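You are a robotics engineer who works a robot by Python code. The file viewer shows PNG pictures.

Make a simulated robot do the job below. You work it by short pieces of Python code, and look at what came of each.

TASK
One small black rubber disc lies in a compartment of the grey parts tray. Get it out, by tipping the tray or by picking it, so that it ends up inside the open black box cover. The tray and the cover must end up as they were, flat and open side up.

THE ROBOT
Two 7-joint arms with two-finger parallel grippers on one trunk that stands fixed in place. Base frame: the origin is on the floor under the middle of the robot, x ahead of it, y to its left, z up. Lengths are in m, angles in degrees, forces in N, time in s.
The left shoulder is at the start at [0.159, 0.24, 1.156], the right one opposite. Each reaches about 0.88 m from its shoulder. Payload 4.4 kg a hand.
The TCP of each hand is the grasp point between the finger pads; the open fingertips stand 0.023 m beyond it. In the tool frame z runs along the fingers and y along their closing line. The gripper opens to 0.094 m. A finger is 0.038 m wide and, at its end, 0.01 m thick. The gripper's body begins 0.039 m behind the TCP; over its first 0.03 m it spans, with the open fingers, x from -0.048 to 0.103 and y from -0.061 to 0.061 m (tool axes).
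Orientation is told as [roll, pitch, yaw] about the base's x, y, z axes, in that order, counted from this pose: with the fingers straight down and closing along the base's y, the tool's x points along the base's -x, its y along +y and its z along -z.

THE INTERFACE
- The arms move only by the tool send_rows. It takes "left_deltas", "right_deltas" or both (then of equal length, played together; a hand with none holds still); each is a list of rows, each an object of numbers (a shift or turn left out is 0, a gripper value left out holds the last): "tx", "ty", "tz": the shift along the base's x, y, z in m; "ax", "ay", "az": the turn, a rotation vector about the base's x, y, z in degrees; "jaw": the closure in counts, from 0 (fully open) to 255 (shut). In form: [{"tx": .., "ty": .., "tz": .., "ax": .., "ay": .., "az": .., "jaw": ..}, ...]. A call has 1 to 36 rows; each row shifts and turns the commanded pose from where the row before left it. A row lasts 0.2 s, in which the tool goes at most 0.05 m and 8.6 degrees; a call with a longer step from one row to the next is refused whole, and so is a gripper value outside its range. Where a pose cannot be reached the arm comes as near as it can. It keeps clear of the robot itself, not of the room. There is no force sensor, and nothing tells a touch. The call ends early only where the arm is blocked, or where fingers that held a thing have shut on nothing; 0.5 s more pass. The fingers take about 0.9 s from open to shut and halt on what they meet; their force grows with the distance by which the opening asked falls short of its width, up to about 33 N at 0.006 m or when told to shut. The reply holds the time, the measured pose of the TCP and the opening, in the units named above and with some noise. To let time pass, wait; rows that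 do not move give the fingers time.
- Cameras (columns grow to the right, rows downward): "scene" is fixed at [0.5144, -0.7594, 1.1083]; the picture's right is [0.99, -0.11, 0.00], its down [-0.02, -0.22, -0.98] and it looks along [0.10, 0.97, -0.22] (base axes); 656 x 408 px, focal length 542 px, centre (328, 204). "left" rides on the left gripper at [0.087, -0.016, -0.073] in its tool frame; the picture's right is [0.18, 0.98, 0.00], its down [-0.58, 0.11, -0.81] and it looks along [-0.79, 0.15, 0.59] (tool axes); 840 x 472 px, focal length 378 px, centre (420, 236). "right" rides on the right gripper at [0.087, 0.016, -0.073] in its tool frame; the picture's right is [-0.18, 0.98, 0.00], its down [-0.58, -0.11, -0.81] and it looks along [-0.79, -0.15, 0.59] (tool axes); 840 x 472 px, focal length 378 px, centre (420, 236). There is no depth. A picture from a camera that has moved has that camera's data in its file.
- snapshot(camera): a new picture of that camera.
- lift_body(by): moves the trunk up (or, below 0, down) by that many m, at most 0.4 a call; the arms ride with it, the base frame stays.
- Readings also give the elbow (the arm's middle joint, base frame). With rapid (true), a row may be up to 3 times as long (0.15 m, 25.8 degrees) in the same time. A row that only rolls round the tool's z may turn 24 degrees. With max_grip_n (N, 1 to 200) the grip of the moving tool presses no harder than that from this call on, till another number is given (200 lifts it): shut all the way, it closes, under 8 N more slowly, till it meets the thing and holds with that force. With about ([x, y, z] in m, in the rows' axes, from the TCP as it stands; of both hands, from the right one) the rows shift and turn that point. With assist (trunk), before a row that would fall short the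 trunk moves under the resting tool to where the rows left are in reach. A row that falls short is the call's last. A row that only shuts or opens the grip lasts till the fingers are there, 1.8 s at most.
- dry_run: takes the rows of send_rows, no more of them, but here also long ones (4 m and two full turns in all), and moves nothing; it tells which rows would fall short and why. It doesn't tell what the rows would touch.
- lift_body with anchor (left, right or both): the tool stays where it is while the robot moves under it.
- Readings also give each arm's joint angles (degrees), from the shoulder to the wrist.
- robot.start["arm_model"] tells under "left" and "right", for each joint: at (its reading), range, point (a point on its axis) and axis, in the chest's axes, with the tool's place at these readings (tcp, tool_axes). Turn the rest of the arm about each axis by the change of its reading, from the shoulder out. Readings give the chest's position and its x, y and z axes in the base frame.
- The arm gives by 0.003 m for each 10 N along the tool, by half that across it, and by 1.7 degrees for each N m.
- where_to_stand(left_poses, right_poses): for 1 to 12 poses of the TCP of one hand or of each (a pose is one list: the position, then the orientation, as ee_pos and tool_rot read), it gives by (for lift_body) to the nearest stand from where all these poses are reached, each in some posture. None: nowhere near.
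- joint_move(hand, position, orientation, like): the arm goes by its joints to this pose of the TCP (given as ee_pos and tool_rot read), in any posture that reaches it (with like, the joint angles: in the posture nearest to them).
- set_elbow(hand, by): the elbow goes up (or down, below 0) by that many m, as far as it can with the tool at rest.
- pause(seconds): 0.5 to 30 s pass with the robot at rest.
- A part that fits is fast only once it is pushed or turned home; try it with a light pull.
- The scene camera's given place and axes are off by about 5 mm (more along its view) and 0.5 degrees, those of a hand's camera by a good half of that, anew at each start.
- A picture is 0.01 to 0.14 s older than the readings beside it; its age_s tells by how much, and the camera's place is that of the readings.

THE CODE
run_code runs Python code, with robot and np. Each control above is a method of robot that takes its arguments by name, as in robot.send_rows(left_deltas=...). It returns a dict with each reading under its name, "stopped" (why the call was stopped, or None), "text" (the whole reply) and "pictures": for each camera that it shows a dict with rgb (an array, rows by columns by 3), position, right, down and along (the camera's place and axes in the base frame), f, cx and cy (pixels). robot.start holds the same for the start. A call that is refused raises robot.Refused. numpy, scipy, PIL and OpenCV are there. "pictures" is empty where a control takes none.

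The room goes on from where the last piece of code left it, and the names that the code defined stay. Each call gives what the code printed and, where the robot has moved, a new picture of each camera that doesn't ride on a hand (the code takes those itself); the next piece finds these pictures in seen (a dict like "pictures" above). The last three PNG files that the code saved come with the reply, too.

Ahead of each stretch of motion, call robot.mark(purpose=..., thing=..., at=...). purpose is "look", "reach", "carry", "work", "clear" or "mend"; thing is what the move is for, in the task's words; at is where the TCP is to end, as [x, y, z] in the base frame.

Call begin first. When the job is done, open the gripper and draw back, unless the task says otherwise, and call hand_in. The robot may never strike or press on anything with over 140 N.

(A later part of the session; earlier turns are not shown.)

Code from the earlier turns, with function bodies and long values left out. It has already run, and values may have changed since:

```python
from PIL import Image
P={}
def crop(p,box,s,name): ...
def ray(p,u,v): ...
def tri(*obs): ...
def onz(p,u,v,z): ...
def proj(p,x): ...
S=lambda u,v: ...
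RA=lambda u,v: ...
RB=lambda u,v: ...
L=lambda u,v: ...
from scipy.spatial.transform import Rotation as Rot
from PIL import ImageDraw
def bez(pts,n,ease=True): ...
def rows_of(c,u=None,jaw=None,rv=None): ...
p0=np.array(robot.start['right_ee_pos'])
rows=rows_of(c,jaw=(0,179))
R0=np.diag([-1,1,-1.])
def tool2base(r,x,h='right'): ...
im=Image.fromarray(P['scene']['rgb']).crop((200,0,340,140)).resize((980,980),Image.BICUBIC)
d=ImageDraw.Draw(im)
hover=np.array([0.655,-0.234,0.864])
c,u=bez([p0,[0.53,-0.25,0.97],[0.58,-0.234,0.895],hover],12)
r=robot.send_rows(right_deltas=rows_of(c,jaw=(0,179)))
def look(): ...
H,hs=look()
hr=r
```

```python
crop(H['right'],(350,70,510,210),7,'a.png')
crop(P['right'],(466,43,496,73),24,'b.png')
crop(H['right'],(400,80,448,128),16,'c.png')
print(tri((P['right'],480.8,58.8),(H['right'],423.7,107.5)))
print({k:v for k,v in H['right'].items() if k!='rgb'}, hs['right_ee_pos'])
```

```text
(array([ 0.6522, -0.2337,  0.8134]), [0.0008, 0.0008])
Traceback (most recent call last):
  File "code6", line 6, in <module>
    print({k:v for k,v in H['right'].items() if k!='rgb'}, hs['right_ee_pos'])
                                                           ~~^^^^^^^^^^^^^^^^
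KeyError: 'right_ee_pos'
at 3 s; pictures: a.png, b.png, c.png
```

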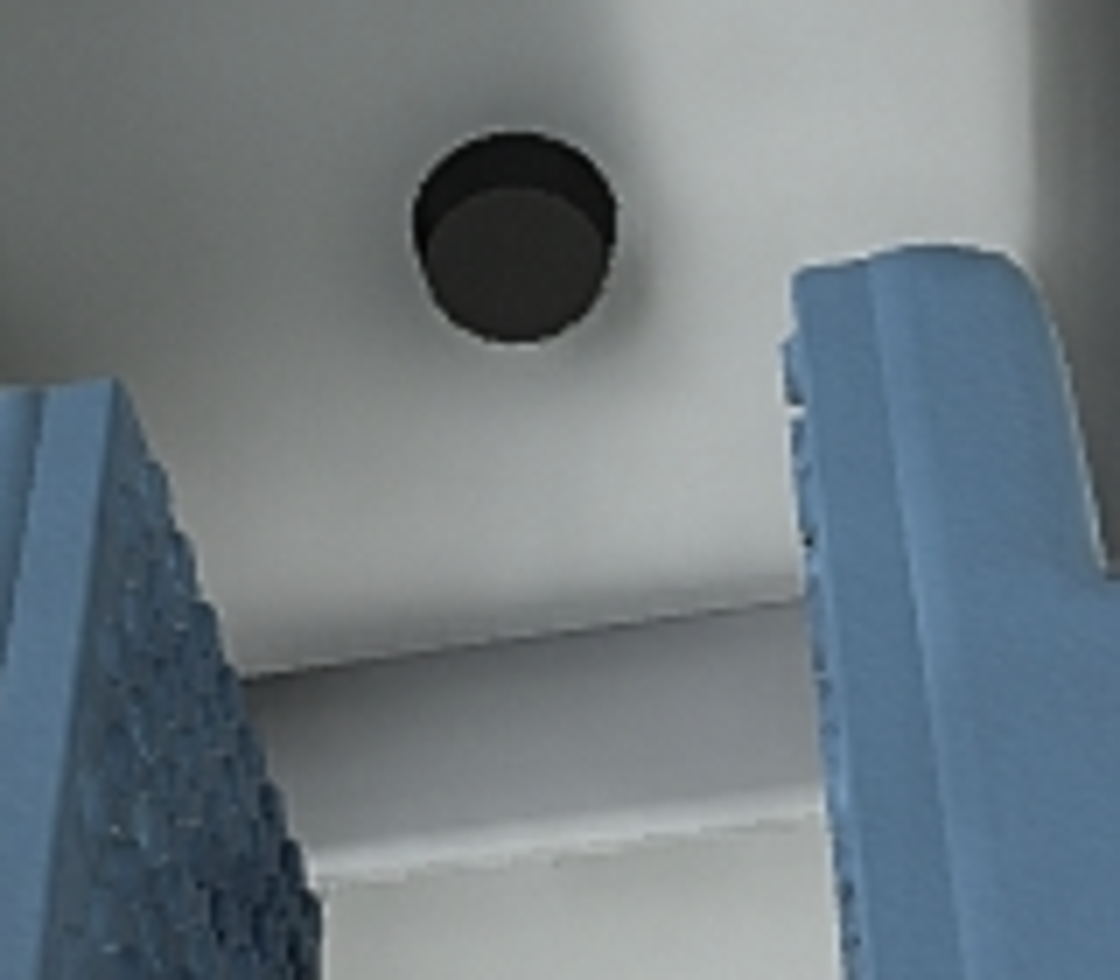

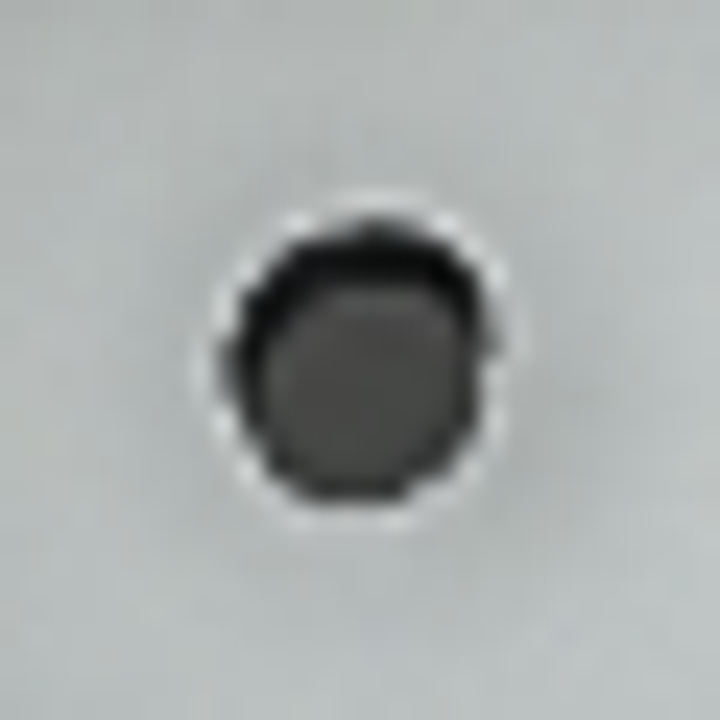

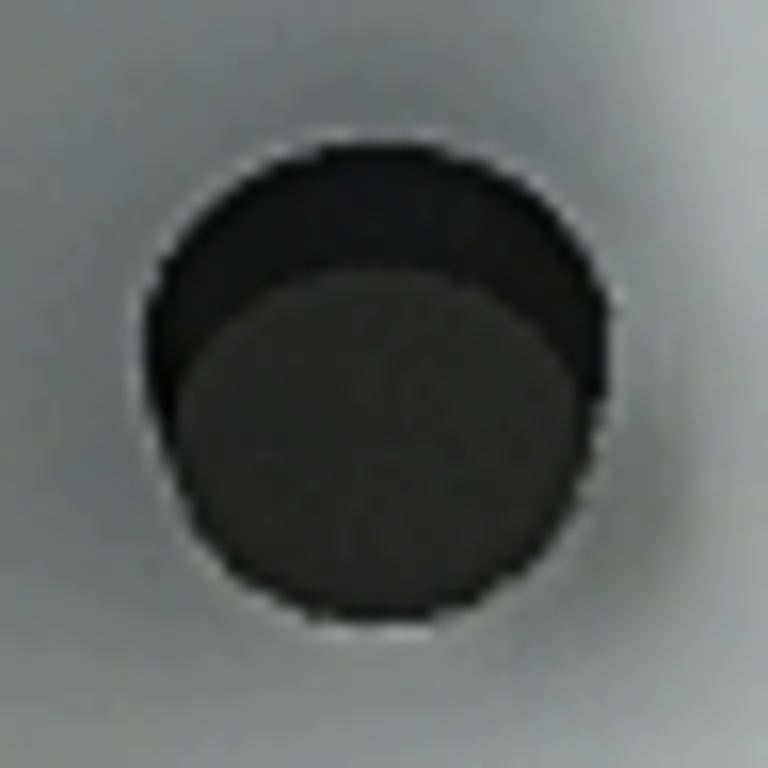

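```python
from scipy.optimize import least_squares
def adj(p,e):
    M=np.array([p['right'],p['down'],p['along']]).T
    M2=M@Rot.from_rotvec(np.radians(e[3:6])).as_matrix()
    q=dict(p);q['position']=np.array(p['position'])+M@(e[:3]/1000);q['right'],q['down'],q['along']=M2.T
    return q
st=robot.start
pts={
 'disc':[('r',P['right'],466+366/24,43+390/24,.3),('r',H['right'],400+382/16,80+446/16,.3),('s',P['scene'],380+422/16,340+348/16,.4)],
 'T1':[('s',)+S(393,452)+(1,),('r',)+RA(490,442)+(1,)],
 'T2':[('s',)+S(617,440)+(1,),('r',)+RA(485,682)+(1,),('l',)+L(115,554)+(1,)],
 'b1':[('s',)+S(833,428)+(1,),('r',)+RA(485,872)+(1,),('l',)+L(275,735)+(1,)],
 'b2':[('s',)+S(773,375)+(1,),('r',)+RA(624,855)+(1,),('l',)+L(415,750)+(1,)],
 'post1':[('r',)+RB(190,425)+(.5,),('l',)+L(601,493)+(.5,)],
 'post2':[('r',)+RB(768,524)+(.5,),('l',)+L(1195,714)+(.5,),('s',)+S(355,126)+(.7,)],
}
# fingertip corners: cam, picture, readings, hand, sx, sy, extra y, u, v, sigma
fing=[('r',P['right'],st,'right',1,-1,0,269,140.5,1),('r',P['right'],st,'right',-1,-1,0,315,214,2),('r',P['right'],st,'right',1,1,0,579.5,90.5,1),
 ('r',H['right'],hr,'right',1,-1,0,350+117/7,70+379/7,.7),('r',H['right'],hr,'right',1,1,0,350+793/7,70+270/7,.7),('r',H['right'],hr,'right',-1,-1,0,350+320/7,70+905/7,2),
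 ('s',H['scene'],hr,'right',1,1,0,350+283/8,270+459/8,.7),('s',H['scene'],hr,'right',1,-1,.007,350+345/8,270+591/8,1),('s',H['scene'],hr,'right',-1,-1,.007,350+630/8,270+578/8,1),
 ('s',P['scene'],st,'right',1,-1,.005,200+350/7,570/7,.7),('s',P['scene'],st,'right',-1,-1,.005,200+703/7,572/7,.7),
 ('s',P['scene'],st,'left',1,-1,.005,200+443/7,886/7,.7),('s',P['scene'],st,'left',-1,-1,.005,200+616/7,886/7,.7),
 ('l',P['left'],st,'left',1,-1,0,270.5,102.5,1),('l',P['left'],st,'left',1,1,0,566,148.5,1.5)]
names=list(pts)
def res(x):
    E={'r':x[0:6],'l':x[6:12],'s':x[12:18]};g=x[18:21]/1000
    out=list(x[0:6]/[2,2,3,.3,.3,.3])+list(x[6:12]/[2,2,3,.3,.3,.3])+list(x[12:18]/[4,4,8,.5,.5,.5])+list((x[18:21]-[0,.5,0])/[.5,.5,.4])
    for i,n in enumerate(names):
        X=x[21+3*i:24+3*i]
        for cam,p,u,v,s in pts[n]:out+=list((proj(adj(p,E[cam]),X)-[u,v])/s)
    for cam,p,rr,h,sx,sy,ey,u,v,s in fing:
        X=tool2base(rr,[sx*(.019+g[0]),sy*(rr[h+'_width']/2+g[1]+ey),.023+g[2]],h)
        out+=list((proj(adj(p,E[cam]),X)-[u,v])/s)
    return np.array(out)
x0=np.r_[np.zeros(21),np.concatenate([tri(*[o[1:4] for o in pts[n]])[0] for n in names])]
f=least_squares(res,x0,x_scale='jac');x=f.x
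sd=np.sqrt(np.diag(np.linalg.inv(f.jac.T@f.jac)))
print(x[:21].round(2));print(f.fun.round(1))
for i,n in enumerate(names):print(n,x[21+3*i:24+3*i].round(4),sd[21+3*i:24+3*i].round(4))
E={'r':x[0:6],'l':x[6:12],'s':x[12:18]}
hp=adj(H['right'],E['r']);D=x[21:24]
C=lambda u,v:(hp,400+u/16,80+v/16)
print('top',[onz(*C(*q),D[2]) for q in((172,440),(592,440),(382,268),(382,624))])
for h in(.003,.004,.005,.006):
    print(h,[ (onz(*C(*q),D[2]-h)-D).round(4) for q in((144,350),(611,340),(378,143))])
A=lambda u,v:(hp,u/2,v/2)
for nm,q,z in[('rim -y inner',(600,240),.825),('rim -x inner',(800,77),.825),('long div top',(1058,200),.821),('div1 top',(860,380),.821),('div1 floor',(860,322),D[2]-.004),('long div floor',(1028,200),D[2]-.004)]:
    print(nm,onz(*A(*q),z))
```

```text
[-1.08  0.05 -1.37 -0.33 -0.12 -0.03  1.59 -3.66 -5.92 -0.12 -0.   -0.05
 -0.86  3.12  6.54 -0.22  0.18 -0.02 -0.2   0.71 -0.07]
[-0.5  0.  -0.5 -1.1 -0.4 -0.1  0.8 -1.8 -2.  -0.4 -0.  -0.2 -0.2  0.8
  0.8 -0.4  0.4 -0.  -0.4  0.4 -0.2  0.1  0.5 -0.1 -0.3  0.4 -0.3 -0.4
  0.3  0.1  0.4 -0.5 -0.1 -0.6  0.2  0.3  0.1  0.2  0.   0.2 -0.2 -0.1
  0.   0.3 -0.1  0.2 -0.6 -0.1  0.2 -0.  -0.  -0.   0.   0.1 -0.3 -0.1
  0.1  0.6 -0.1 -1.7  2.6  0.   0.7 -1.7  3.2  1.1 -2.3  1.2 -1.9  0.2
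  1.2 -0.4  0.8 -0.4  0.1 -0.2 -0.2  0.8  0.2 -0.6 -0.1  0.4  0.1 -0.7
 -0.2  0.  -0.6  0.2  0.3]
disc [ 0.6571 -0.2355  0.8083] [0.0005 0.0002 0.0007]
T1 [ 0.6911 -0.1983  0.8213] [0.0012 0.0012 0.0015]
T2 [ 0.7571 -0.1993  0.8225] [0.0011 0.001  0.0012]
b1 [ 0.8247 -0.1969  0.8215] [0.0012 0.0011 0.0013]
b2 [ 0.8243 -0.1598  0.8216] [0.0013 0.0011 0.0013]
post1 [ 0.7056 -0.064   0.8311] [0.0009 0.0007 0.0011]
post2 [0.7557 0.0701 0.8309] [0.001  0.0009 0.001 ]
top [array([ 0.656 , -0.2405,  0.8083]), array([ 0.6579, -0.2303,  0.8083]), array([ 0.6522, -0.2346,  0.8083]), array([ 0.6623, -0.2364,  0.8083])]
0.003 [array([-0.0017, -0.0057, -0.003 ]), array([ 0.0002,  0.0059, -0.003 ]), array([-0.0063,  0.0011, -0.003 ])]
0.004 [array([-0.0011, -0.0058, -0.004 ]), array([ 0.0009,  0.0058, -0.004 ]), array([-0.0057,  0.001 , -0.004 ])]
0.005 [array([-0.0004, -0.006 , -0.005 ]), array([ 0.0015,  0.0057, -0.005 ]), array([-0.005 ,  0.0009, -0.005 ])]
0.006 [array([ 0.0003, -0.0062, -0.006 ]), array([ 0.0022,  0.0056, -0.006 ]), array([-0.0044,  0.0008, -0.006 ])]
rim -y inner [ 0.6422 -0.2778  0.825 ]
rim -x inner [ 0.6207 -0.2361  0.825 ]
long div top [ 0.652 -0.197  0.821]
div1 top [ 0.6911 -0.2389  0.821 ]
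div1 floor [ 0.6892 -0.2383  0.8043]
long div floor [ 0.663  -0.1997  0.8043]
at 3 s; pictures: none, as the robot has not moved
```

```python
p=np.array(hr['right_ee_pos']);g=np.array([0.6565,-0.2355,0.8277])
c,u=bez([p,[g[0],g[1],0.85],g],6)
robot.mark(purpose='reach',thing='black rubber disc',at=g.tolist())
r=robot.send_rows(right_deltas=rows_of(c));gr=r
print({k:r[k] for k in('stopped','right_ee_pos','right_tool_rot','right_width')})
G,_=look()
crop(G['right'],(280,60,580,300),4,'a.png')
crop(G['scene'],(350,290,470,400),8,'b.png')
gp=adj(G['right'],E['r'])
print(proj(gp,D),(proj(gp,D)-[280,60])*4)
```

```text
{'stopped': None, 'right_ee_pos': [0.6578, -0.2344, 0.8281], 'right_tool_rot': [-0.1, -0.1, -0.1], 'right_width': 0.0284}
[420.50051893 168.92024937] [562.00207571 435.68099749]
at 4 s; pictures: scene, a.png, b.png
```

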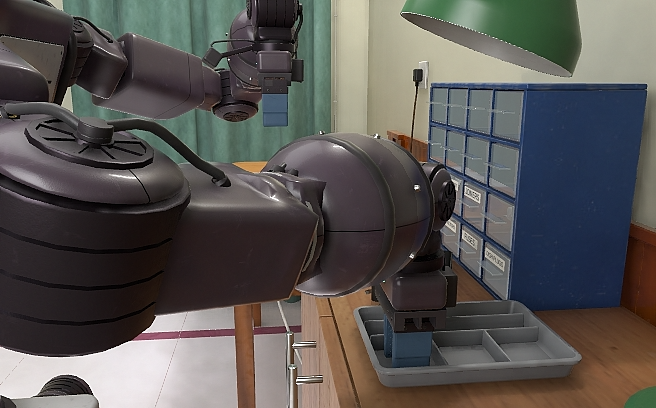

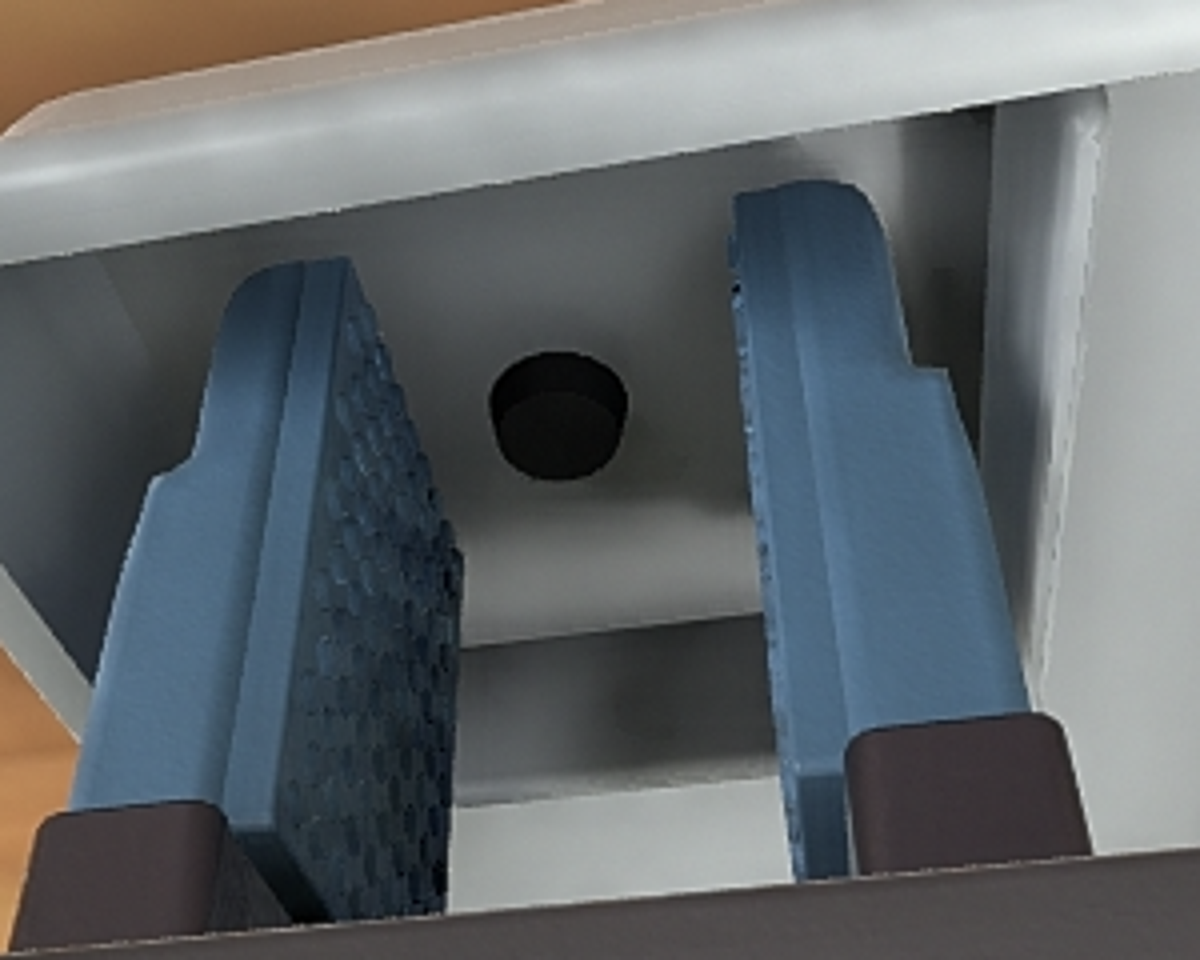

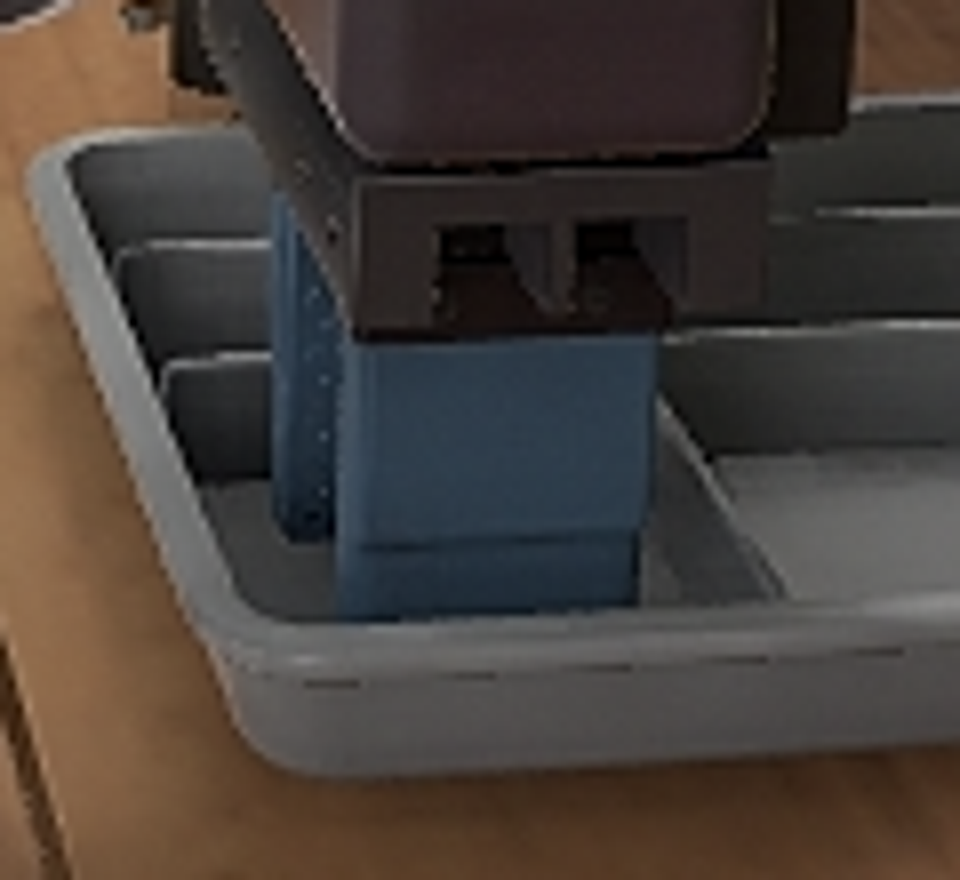

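```python
robot.mark(purpose='reach',thing='black rubber disc',at=[0.657,-0.235,0.8276])
r=robot.send_rows(right_deltas=[dict(ty=-0.0005,tz=-0.0005,jaw=255),dict(jaw=255)],max_grip_n=10);kr=r
print({k:r[k] for k in('time_s','stopped','right_ee_pos','right_tool_rot','right_width')})
K,_=look()
crop(K['right'],(280,60,580,300),4,'a.png')
ps={k:adj(P[n],E[k]) for k,n in(('r','right'),('l','left'),('s','scene'))}
f_=lambda k,o:(ps[k],)+o[1:]
cs=[tri(f_('s',S(170,232)),f_('r',RB(345,185)),f_('l',L(572,322))),tri(f_('s',S(230,109)),f_('r',RB(1020,312)),f_('l',L(1272,598))),tri(f_('s',S(487,126)),f_('r',RB(610,712)),f_('l',L(1165,828))),tri(f_('s',S(477,258)),f_('l',L(568,632)))]
print(cs,np.mean([c[0] for c in cs],axis=0))
print('cover bottom',tri(f_('s',S(168,322)),f_('r',RB(292,100)),f_('l',L(642,240))))
for z in(.803,.806):print('plain floor',onz(*f_('r',RB(420,400)),z),'post2 foot',onz(*f_('r',RB(705,452)),z),'tab',onz(*f_('r',RB(545,292)),z))
```

```text
{'time_s': 6.3, 'stopped': None, 'right_ee_pos': [0.6576, -0.2345, 0.8281], 'right_tool_rot': [0.0, -0.1, -0.1], 'right_width': 0.0109}
[(array([ 0.6553, -0.051 ,  0.8344]), [0.0003, 0.0005, 0.0006]), (array([0.7083, 0.0925, 0.8324]), [0.0004, 0.0007, 0.0005]), (array([0.8062, 0.0584, 0.8327]), [0.0004, 0.0004, 0.0007]), (array([ 0.7527, -0.087 ,  0.8343]), [0.0008, 0.0008])] [0.730625 0.003225 0.83345 ]
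cover bottom (array([ 0.6554, -0.0493,  0.8009]), [0.0006, 0.0005, 0.0007])
plain floor [7.296e-01 3.000e-04 8.030e-01] post2 foot [0.7563 0.0705 0.803 ] tab [0.7069 0.017  0.803 ]
plain floor [ 0.7273 -0.0016  0.806 ] post2 foot [0.7538 0.068  0.806 ] tab [0.7048 0.0149 0.806 ]
at 6 s; pictures: scene, a.png
```

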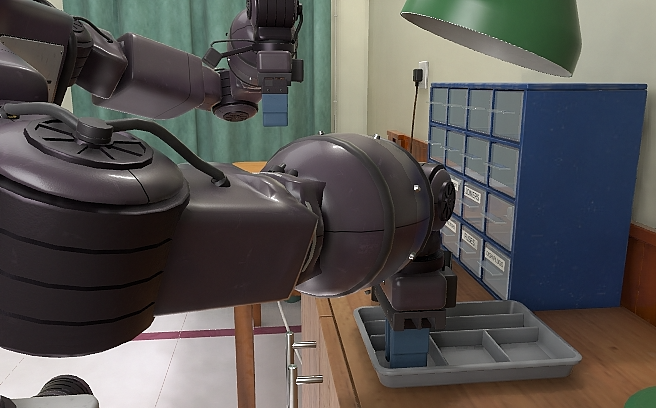

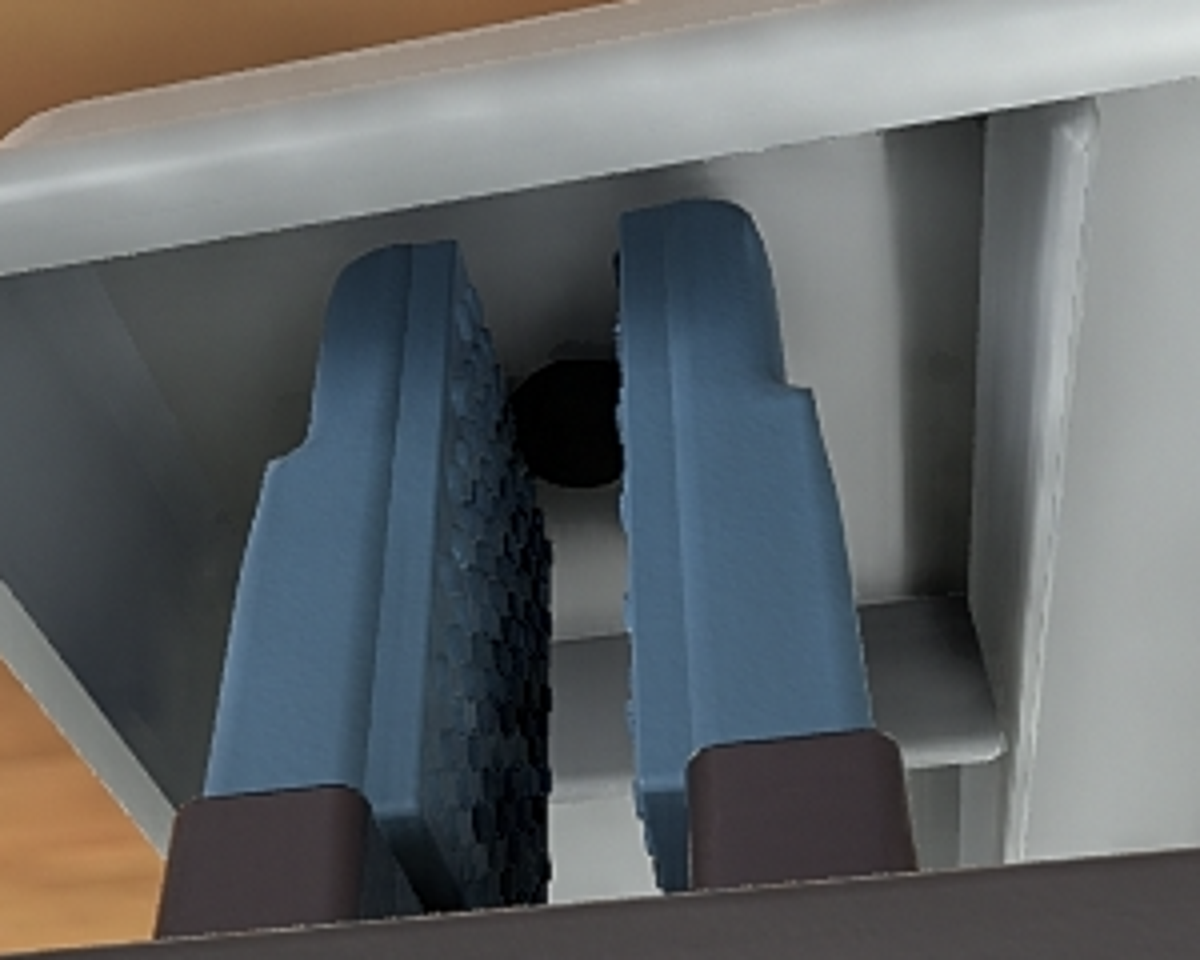

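```python
p=np.array(kr['right_ee_pos']);over=np.array([0.728,0.000,0.866])
c1,_=bez([p,p+[0,0,0.034]],4)
c2,_=bez([c1[-1],c1[-1]+[0.005,0.02,0.035],[0.722,-0.02,0.91],over],12)
print(c2.round(3))
dr=robot.dry_run(right_deltas=rows_of(c1)+rows_of(c2)+[dict(tz=-0.038)]);print(dr['text'])
robot.mark(purpose='carry',thing='black rubber disc',at=over.tolist())
r=robot.send_rows(right_deltas=rows_of(c1))
print({k:r[k] for k in('time_s','stopped','right_ee_pos','right_tool_rot','right_width')})
U=robot.snapshot(camera='right')['pictures']['right'];crop(U,(280,60,580,300),4,'a.png')
dark=lambda q:(q['rgb'][145:187,418:430].max(axis=2)<32).mean()
print(dark(K['right']),dark(U))
if 'every row is in reach' in dr['text'] and not r['stopped'] and abs(r['right_width']-kr['right_width'])<0.001 and dark(U)>0.5:
    r=robot.send_rows(right_deltas=rows_of(c2));orr=r
    print({k:r[k] for k in('time_s','stopped','right_ee_pos','right_tool_rot','right_width','right_elbow')})
    O,_=look();crop(O['right'],(0,0,840,472),2,'b.png');crop(O['left'],(0,0,420,236),3,'c.png')
```

```text
[[ 0.658 -0.234  0.862]
 [ 0.658 -0.231  0.866]
 [ 0.662 -0.22   0.874]
 [ 0.667 -0.201  0.881]
 [ 0.675 -0.176  0.887]
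 [ 0.683 -0.147  0.891]
 [ 0.693 -0.117  0.894]
 [ 0.702 -0.086  0.894]
 [ 0.711 -0.057  0.891]
 [ 0.718 -0.032  0.886]
 [ 0.724 -0.013  0.879]
 [ 0.727 -0.003  0.87 ]
 [ 0.728  0.     0.866]]
every row is in reach
{'time_s': 7.6, 'stopped': None, 'right_ee_pos': [0.6568, -0.2349, 0.8599], 'right_tool_rot': [0.0, -0.1, -0.1], 'right_width': 0.0109}
0.871031746031746 0.7341269841269841
{'time_s': 10.4, 'stopped': None, 'right_ee_pos': [0.7273, -0.0006, 0.8639], 'right_tool_rot': [0.0, -0.1, -0.1], 'right_width': 0.0109, 'right_elbow': [0.5147, -0.2729, 1.0392]}
at 10 s; pictures: scene, a.png, b.png, c.png
```

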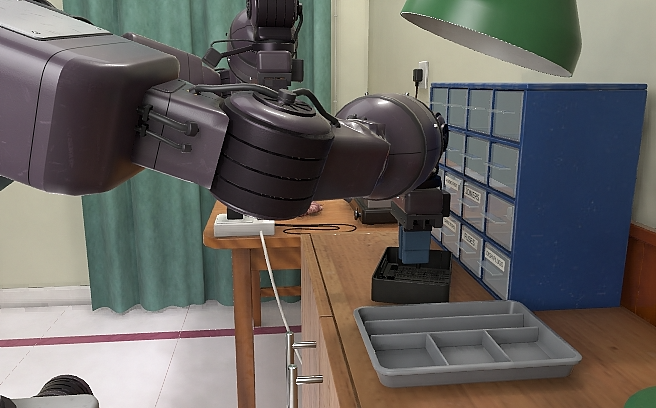

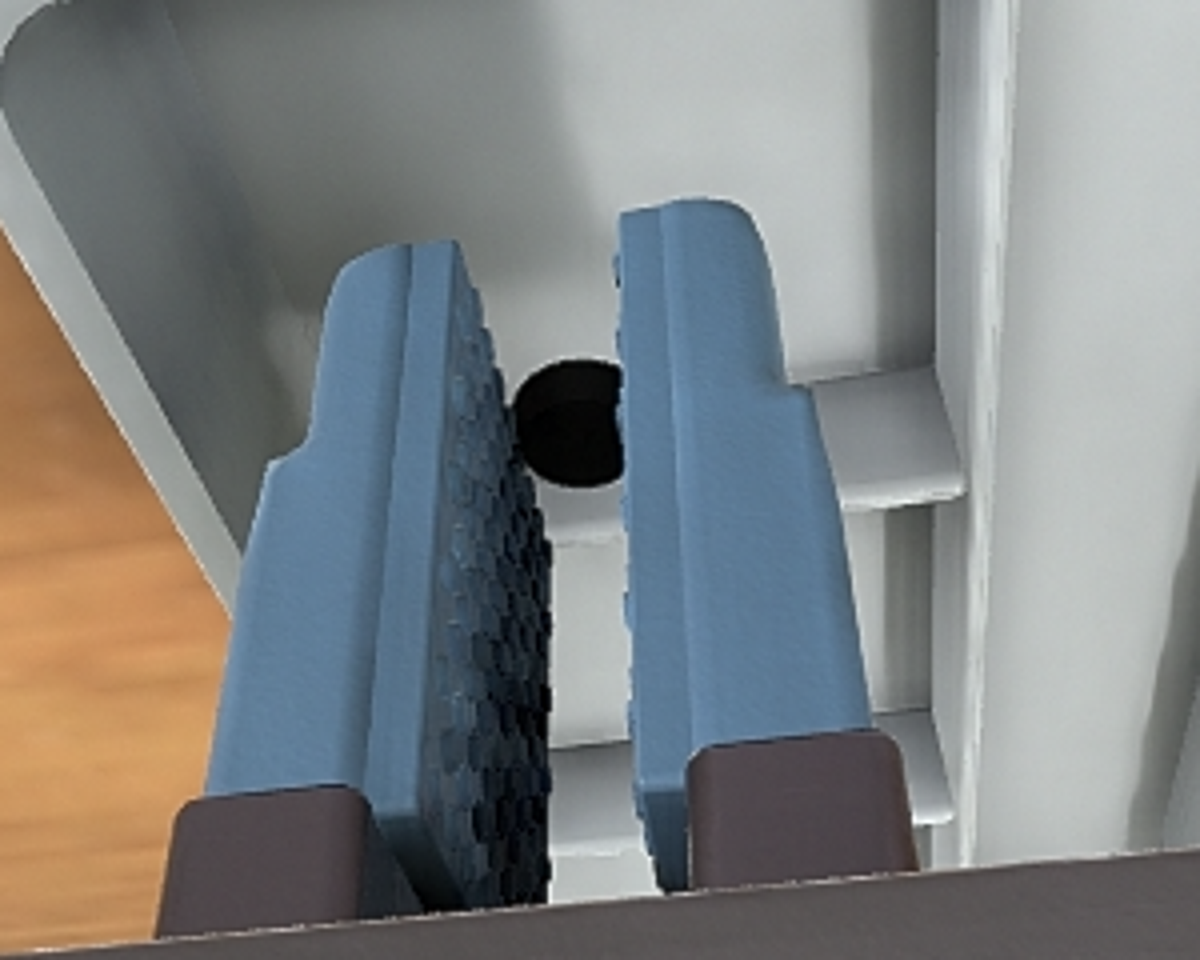

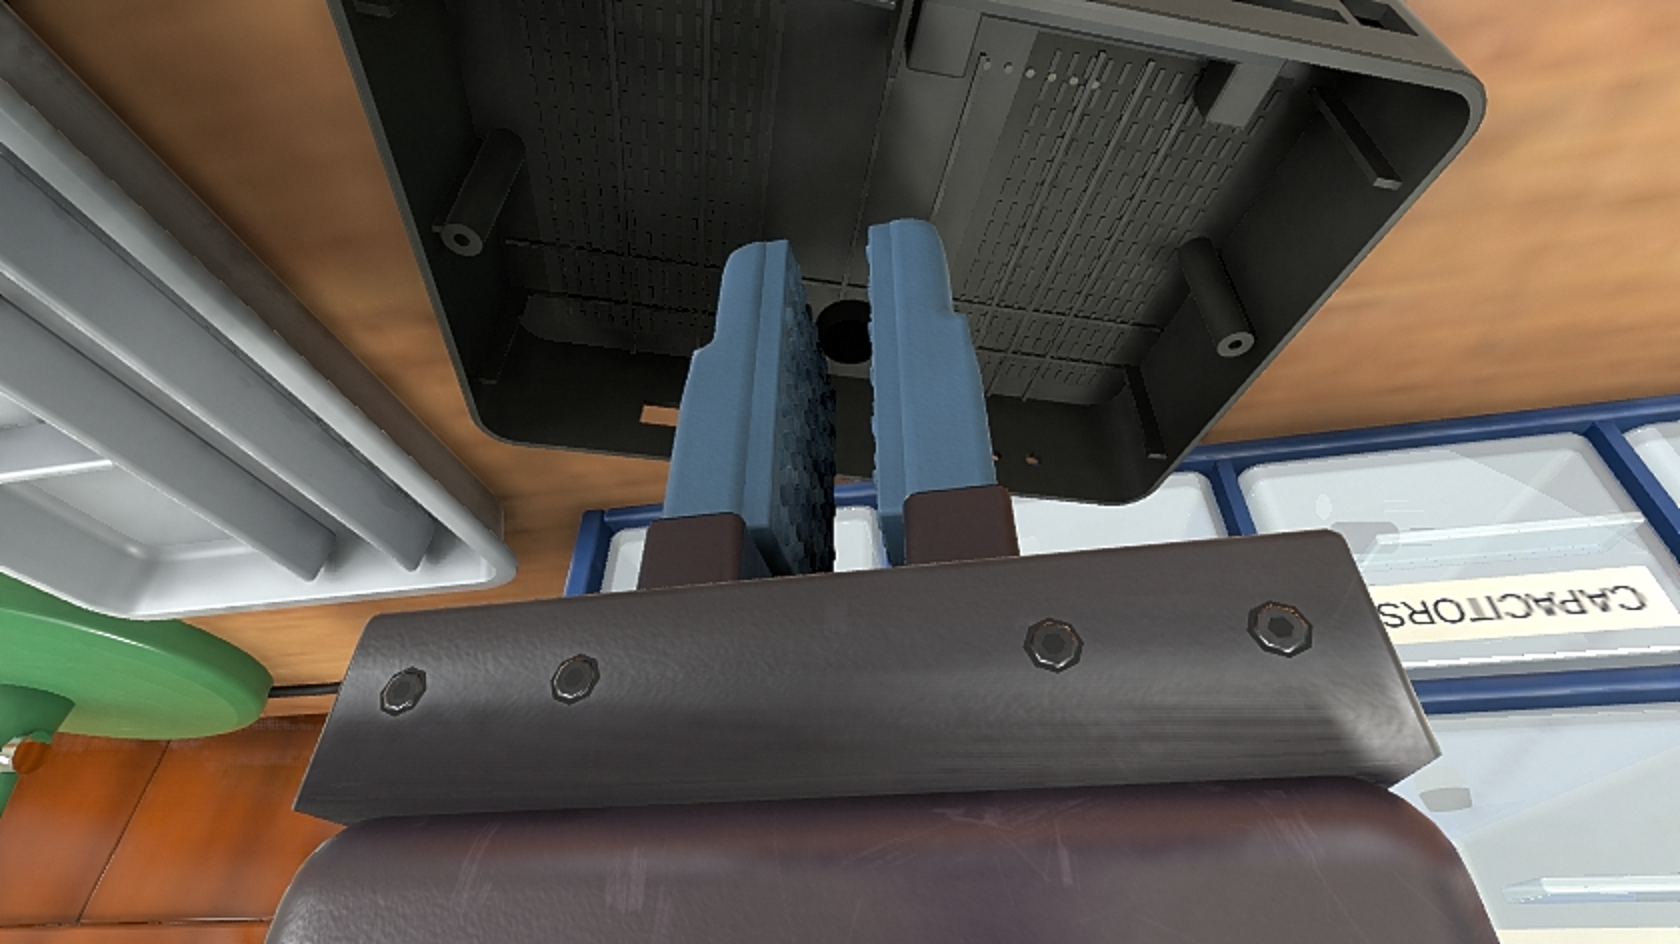

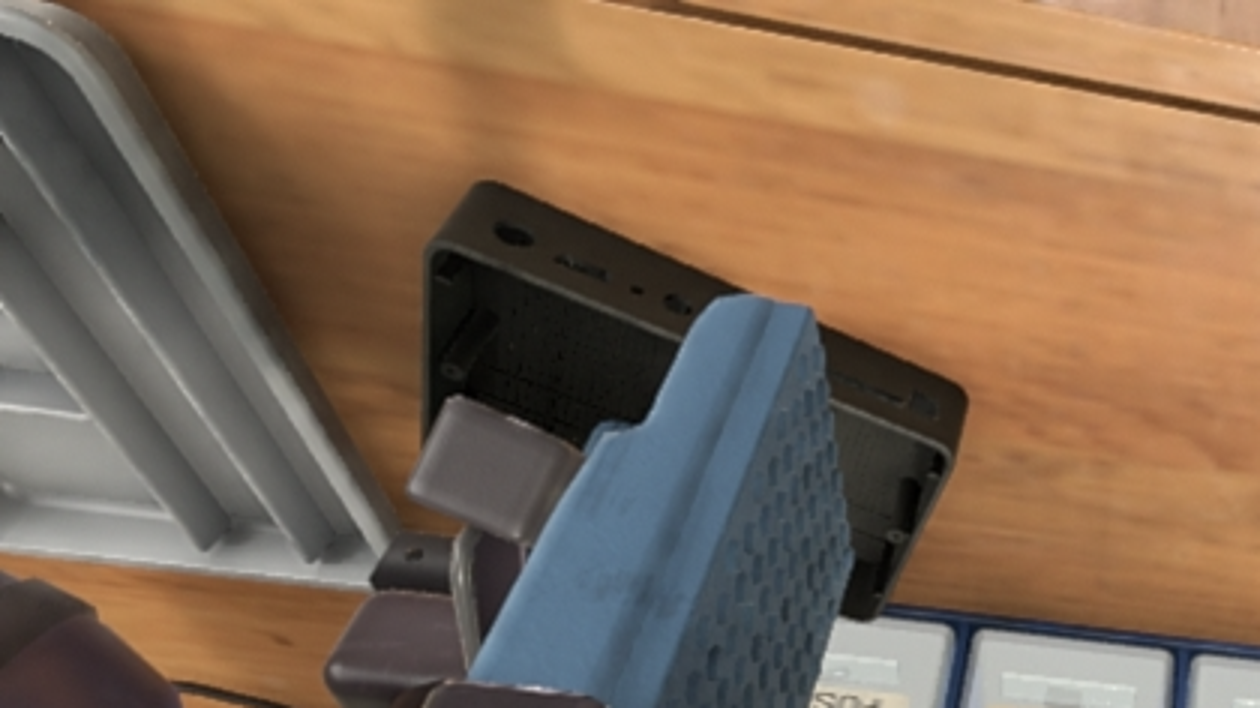

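```python
op=adj(O['right'],E['r']);OO=lambda u,v:(op,u/2,v/2)
print('post1',tri(OO(461,239),f_('r',RB(190,425))),'post2',tri(OO(1235,344),f_('r',RB(768,524))))
print('pins',tri(OO(987,65),f_('r',RB(612,292))),tri(OO(1096,84),f_('r',RB(678,302))))
print('block',tri(OO(963,75),f_('r',RB(600,297))),tri(OO(908,68),f_('r',RB(558,290))))
print('floor corner',tri(OO(1128,368),f_('r',RB(590,582))))
def gam(p,box,s,name,marks=()):
    a=(255*(p['rgb']/255.)**0.55).astype('uint8')
    im=Image.fromarray(a).crop(box);im=im.resize((im.width*s,im.height*s),Image.BICUBIC);d=ImageDraw.Draw(im)
    for X in marks:
        q=(proj(p,X)-box[:2])*s;d.ellipse([q[0]-3,q[1]-3,q[0]+3,q[1]+3],fill='red')
    im.save(name)
T=np.array([0.729,-0.003,0.803])
mk=[T]+[T+[a*.019,b*.022,0] for a in(-1,1) for b in(-1,1)]
gam(op,(240,0,640,240),4,'a.png',mk);gam(ps['r'],(630,20,810,150),8,'b.png',mk)
```

```text
post1 (array([ 0.7064, -0.0633,  0.8298]), [0.0001, 0.0001]) post2 (array([0.7561, 0.0703, 0.8305]), [0.0002, 0.0002])
pins (array([0.7049, 0.0268, 0.809 ]), [0.0005, 0.0005]) (array([0.7143, 0.046 , 0.8033]), [0.0002, 0.0002])
block (array([0.704 , 0.0227, 0.8119]), [0.0001, 0.0001]) (array([0.7015, 0.014 , 0.8108]), [0.0, 0.0])
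floor corner (array([0.7898, 0.0599, 0.8036]), [0.0005, 0.0005])
at 10 s; pictures: a.png, b.png
```

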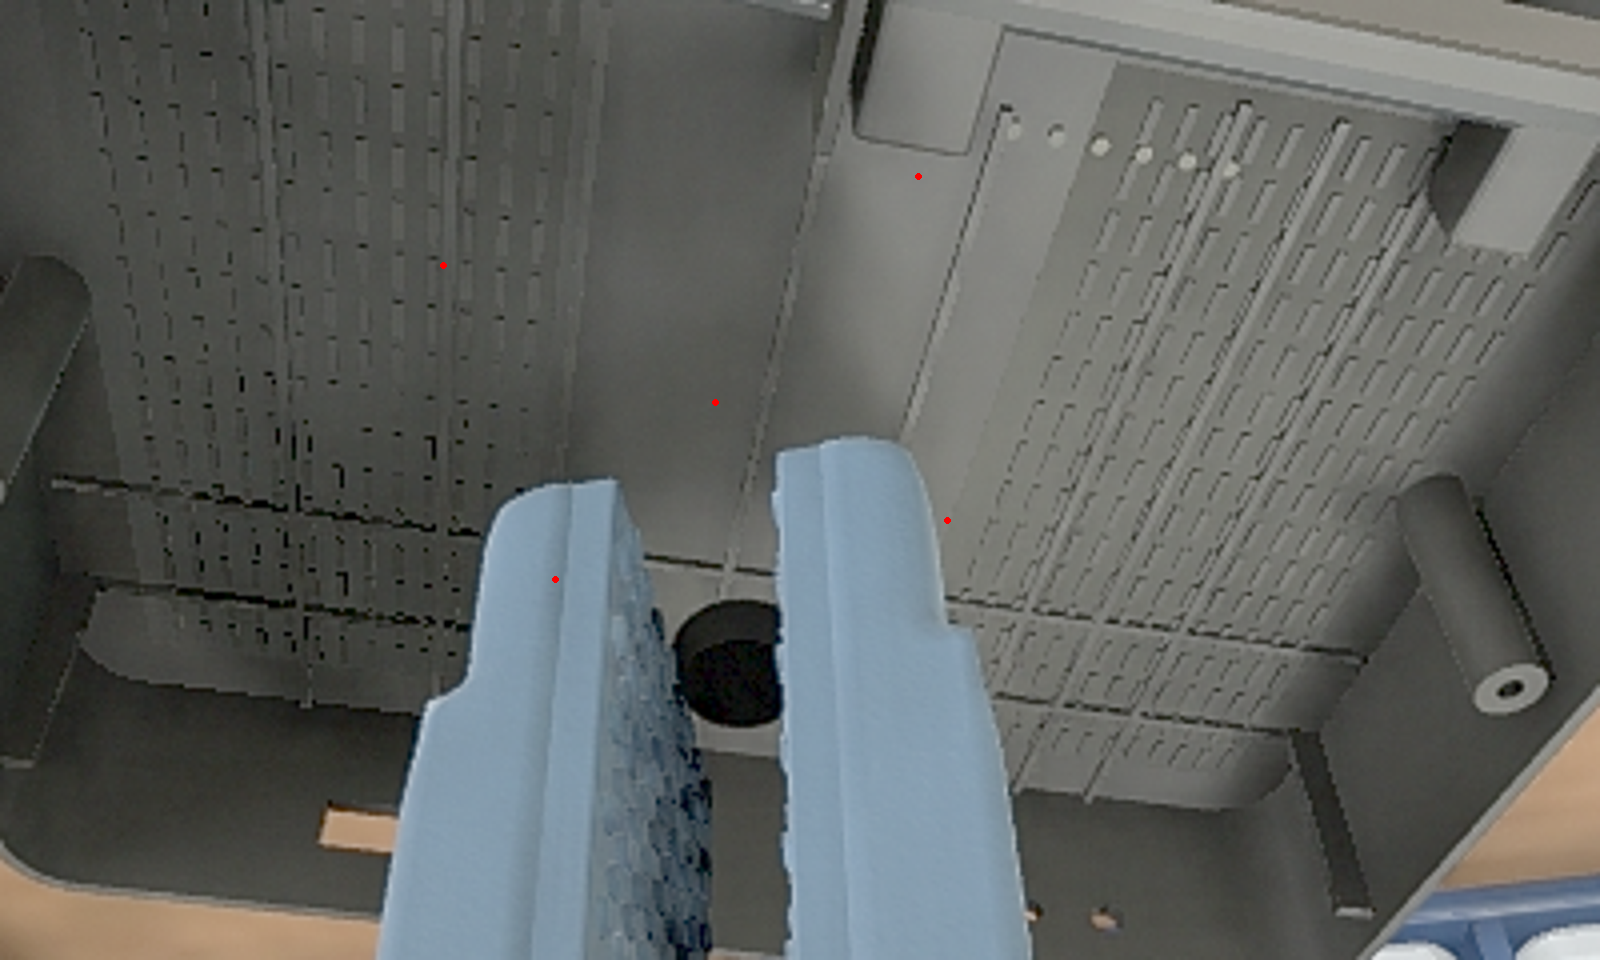

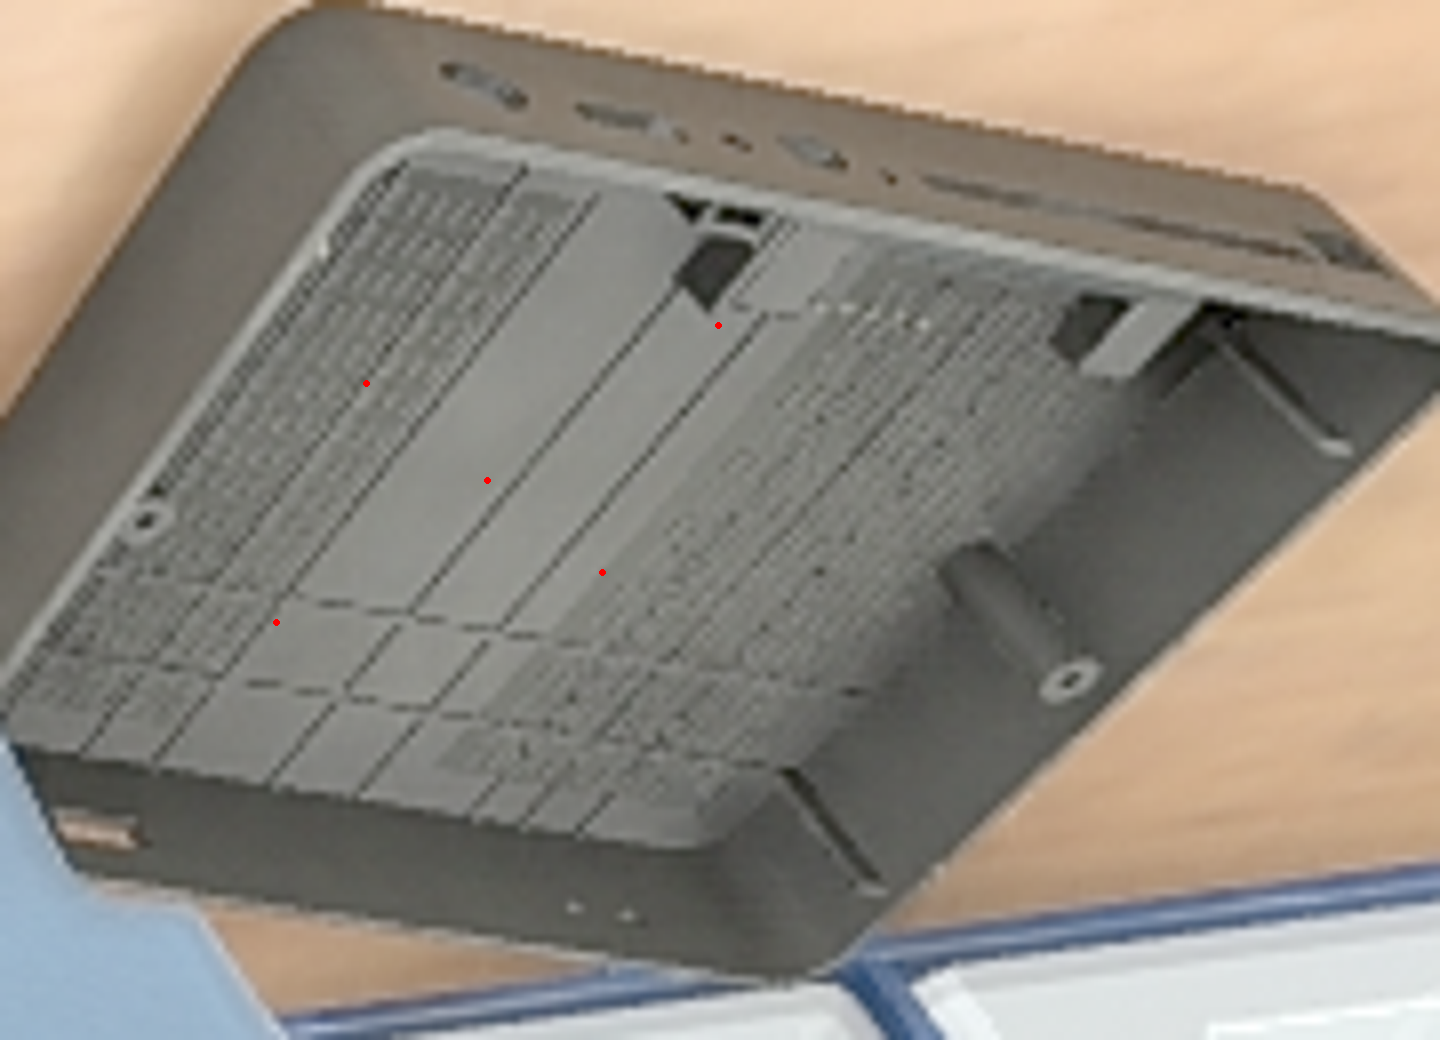

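```python
rib=tri((op,240+730/4,562/4),(ps['r'],630+410/8,20+616/8));print(rib)
p=np.array(orr['right_ee_pos']);t=np.array([0.731,-0.007,max(0.8270,min(0.830,rib[0][2]+0.023))])
c,u=bez([p,[t[0],t[1],0.85],t],6)
robot.mark(purpose='carry',thing='black rubber disc',at=t.tolist())
r=robot.send_rows(right_deltas=rows_of(c));dn=r
print(t,{k:r[k] for k in('time_s','stopped','right_ee_pos','right_tool_rot','right_width')})
N,_=look();gam(N['right'],(240,0,640,300),3,'a.png')
```

```text
(array([ 0.7508, -0.0055,  0.8019]), [0.0005, 0.0005])
[ 0.731 -0.007  0.827] {'time_s': 11.8, 'stopped': None, 'right_ee_pos': [0.7305, -0.0088, 0.8273], 'right_tool_rot': [-0.1, -0.1, -0.1], 'right_width': 0.0109}
at 12 s; pictures: scene, a.png
```

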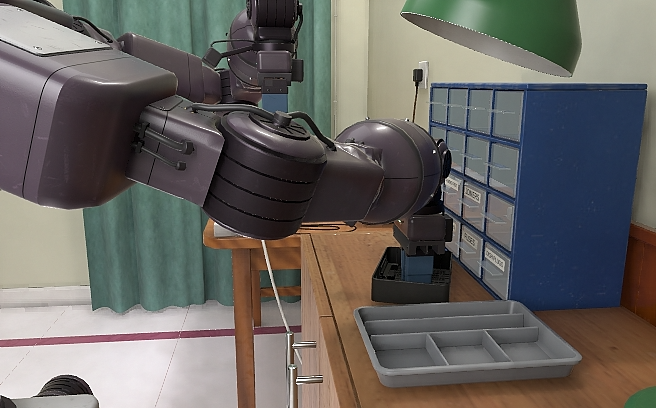

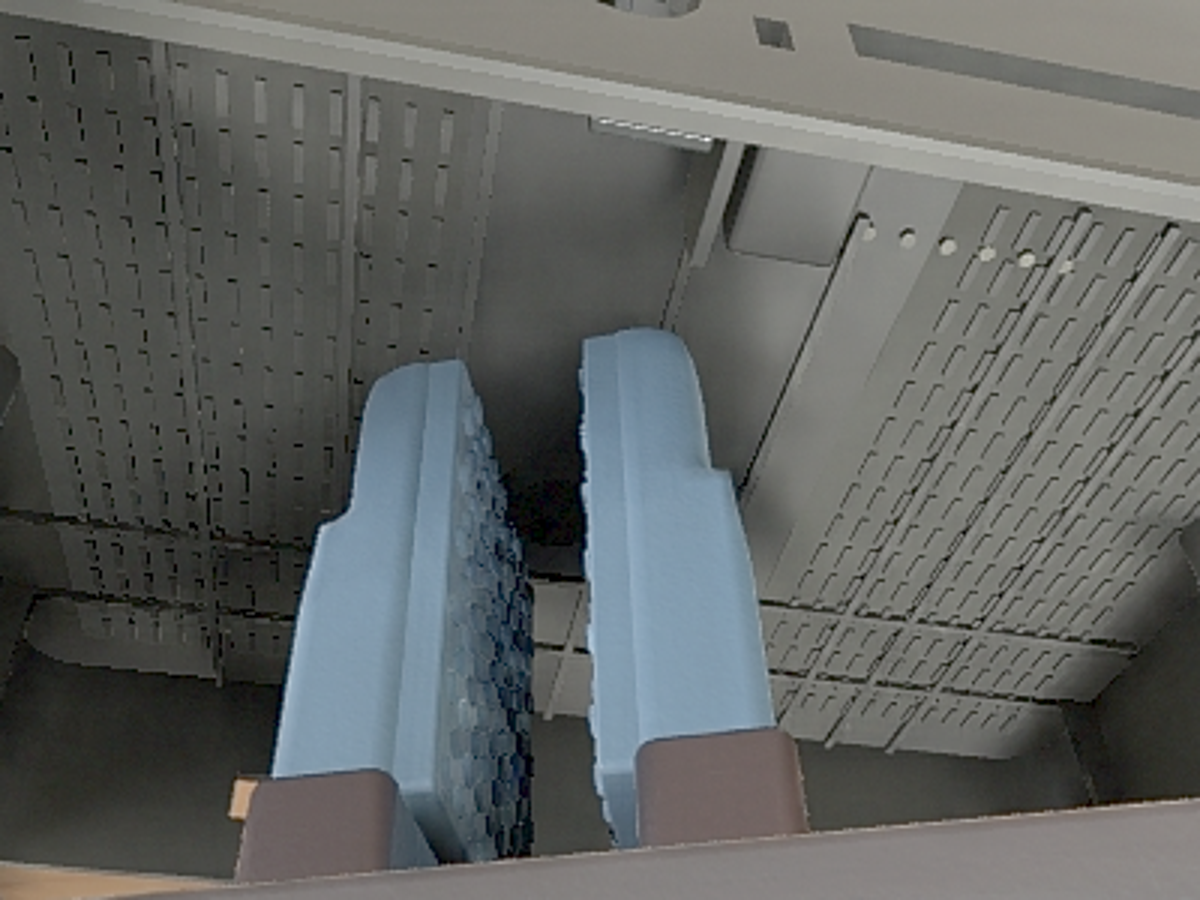

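```python
p=np.array(dn['right_ee_pos']);e=np.array([0.69,-0.012,0.925])
c,u=bez([p,p+[0,0,0.07],e],7)
robot.mark(purpose='clear',thing='black rubber disc',at=e.tolist())
r=robot.send_rows(right_deltas=[dict(jaw=185),dict(jaw=185)])
print({k:r[k] for k in('time_s','stopped','right_ee_pos','right_width')})
if r['right_width']>0.02:
    r=robot.send_rows(right_deltas=rows_of(c))
    print({k:r[k] for k in('time_s','stopped','right_ee_pos','right_width','right_elbow')})
F,_=look();gam(F['right'],(0,0,840,472),2,'a.png');gam(F['scene'],(330,220,656,408),4,'b.png')
Image.fromarray(np.clip(np.abs(F['scene']['rgb'].astype(int)-P['scene']['rgb'])*3,0,255).astype('uint8')).resize((1312,816)).save('c.png')
```

```text
{'time_s': 12.8, 'stopped': None, 'right_ee_pos': [0.7305, -0.0087, 0.8273], 'right_width': 0.0258}
{'time_s': 14.6, 'stopped': None, 'right_ee_pos': [0.6922, -0.0096, 0.9241], 'right_width': 0.0258, 'right_elbow': [0.5162, -0.3056, 1.0555]}
at 15 s; pictures: scene, a.png, b.png, c.png
```

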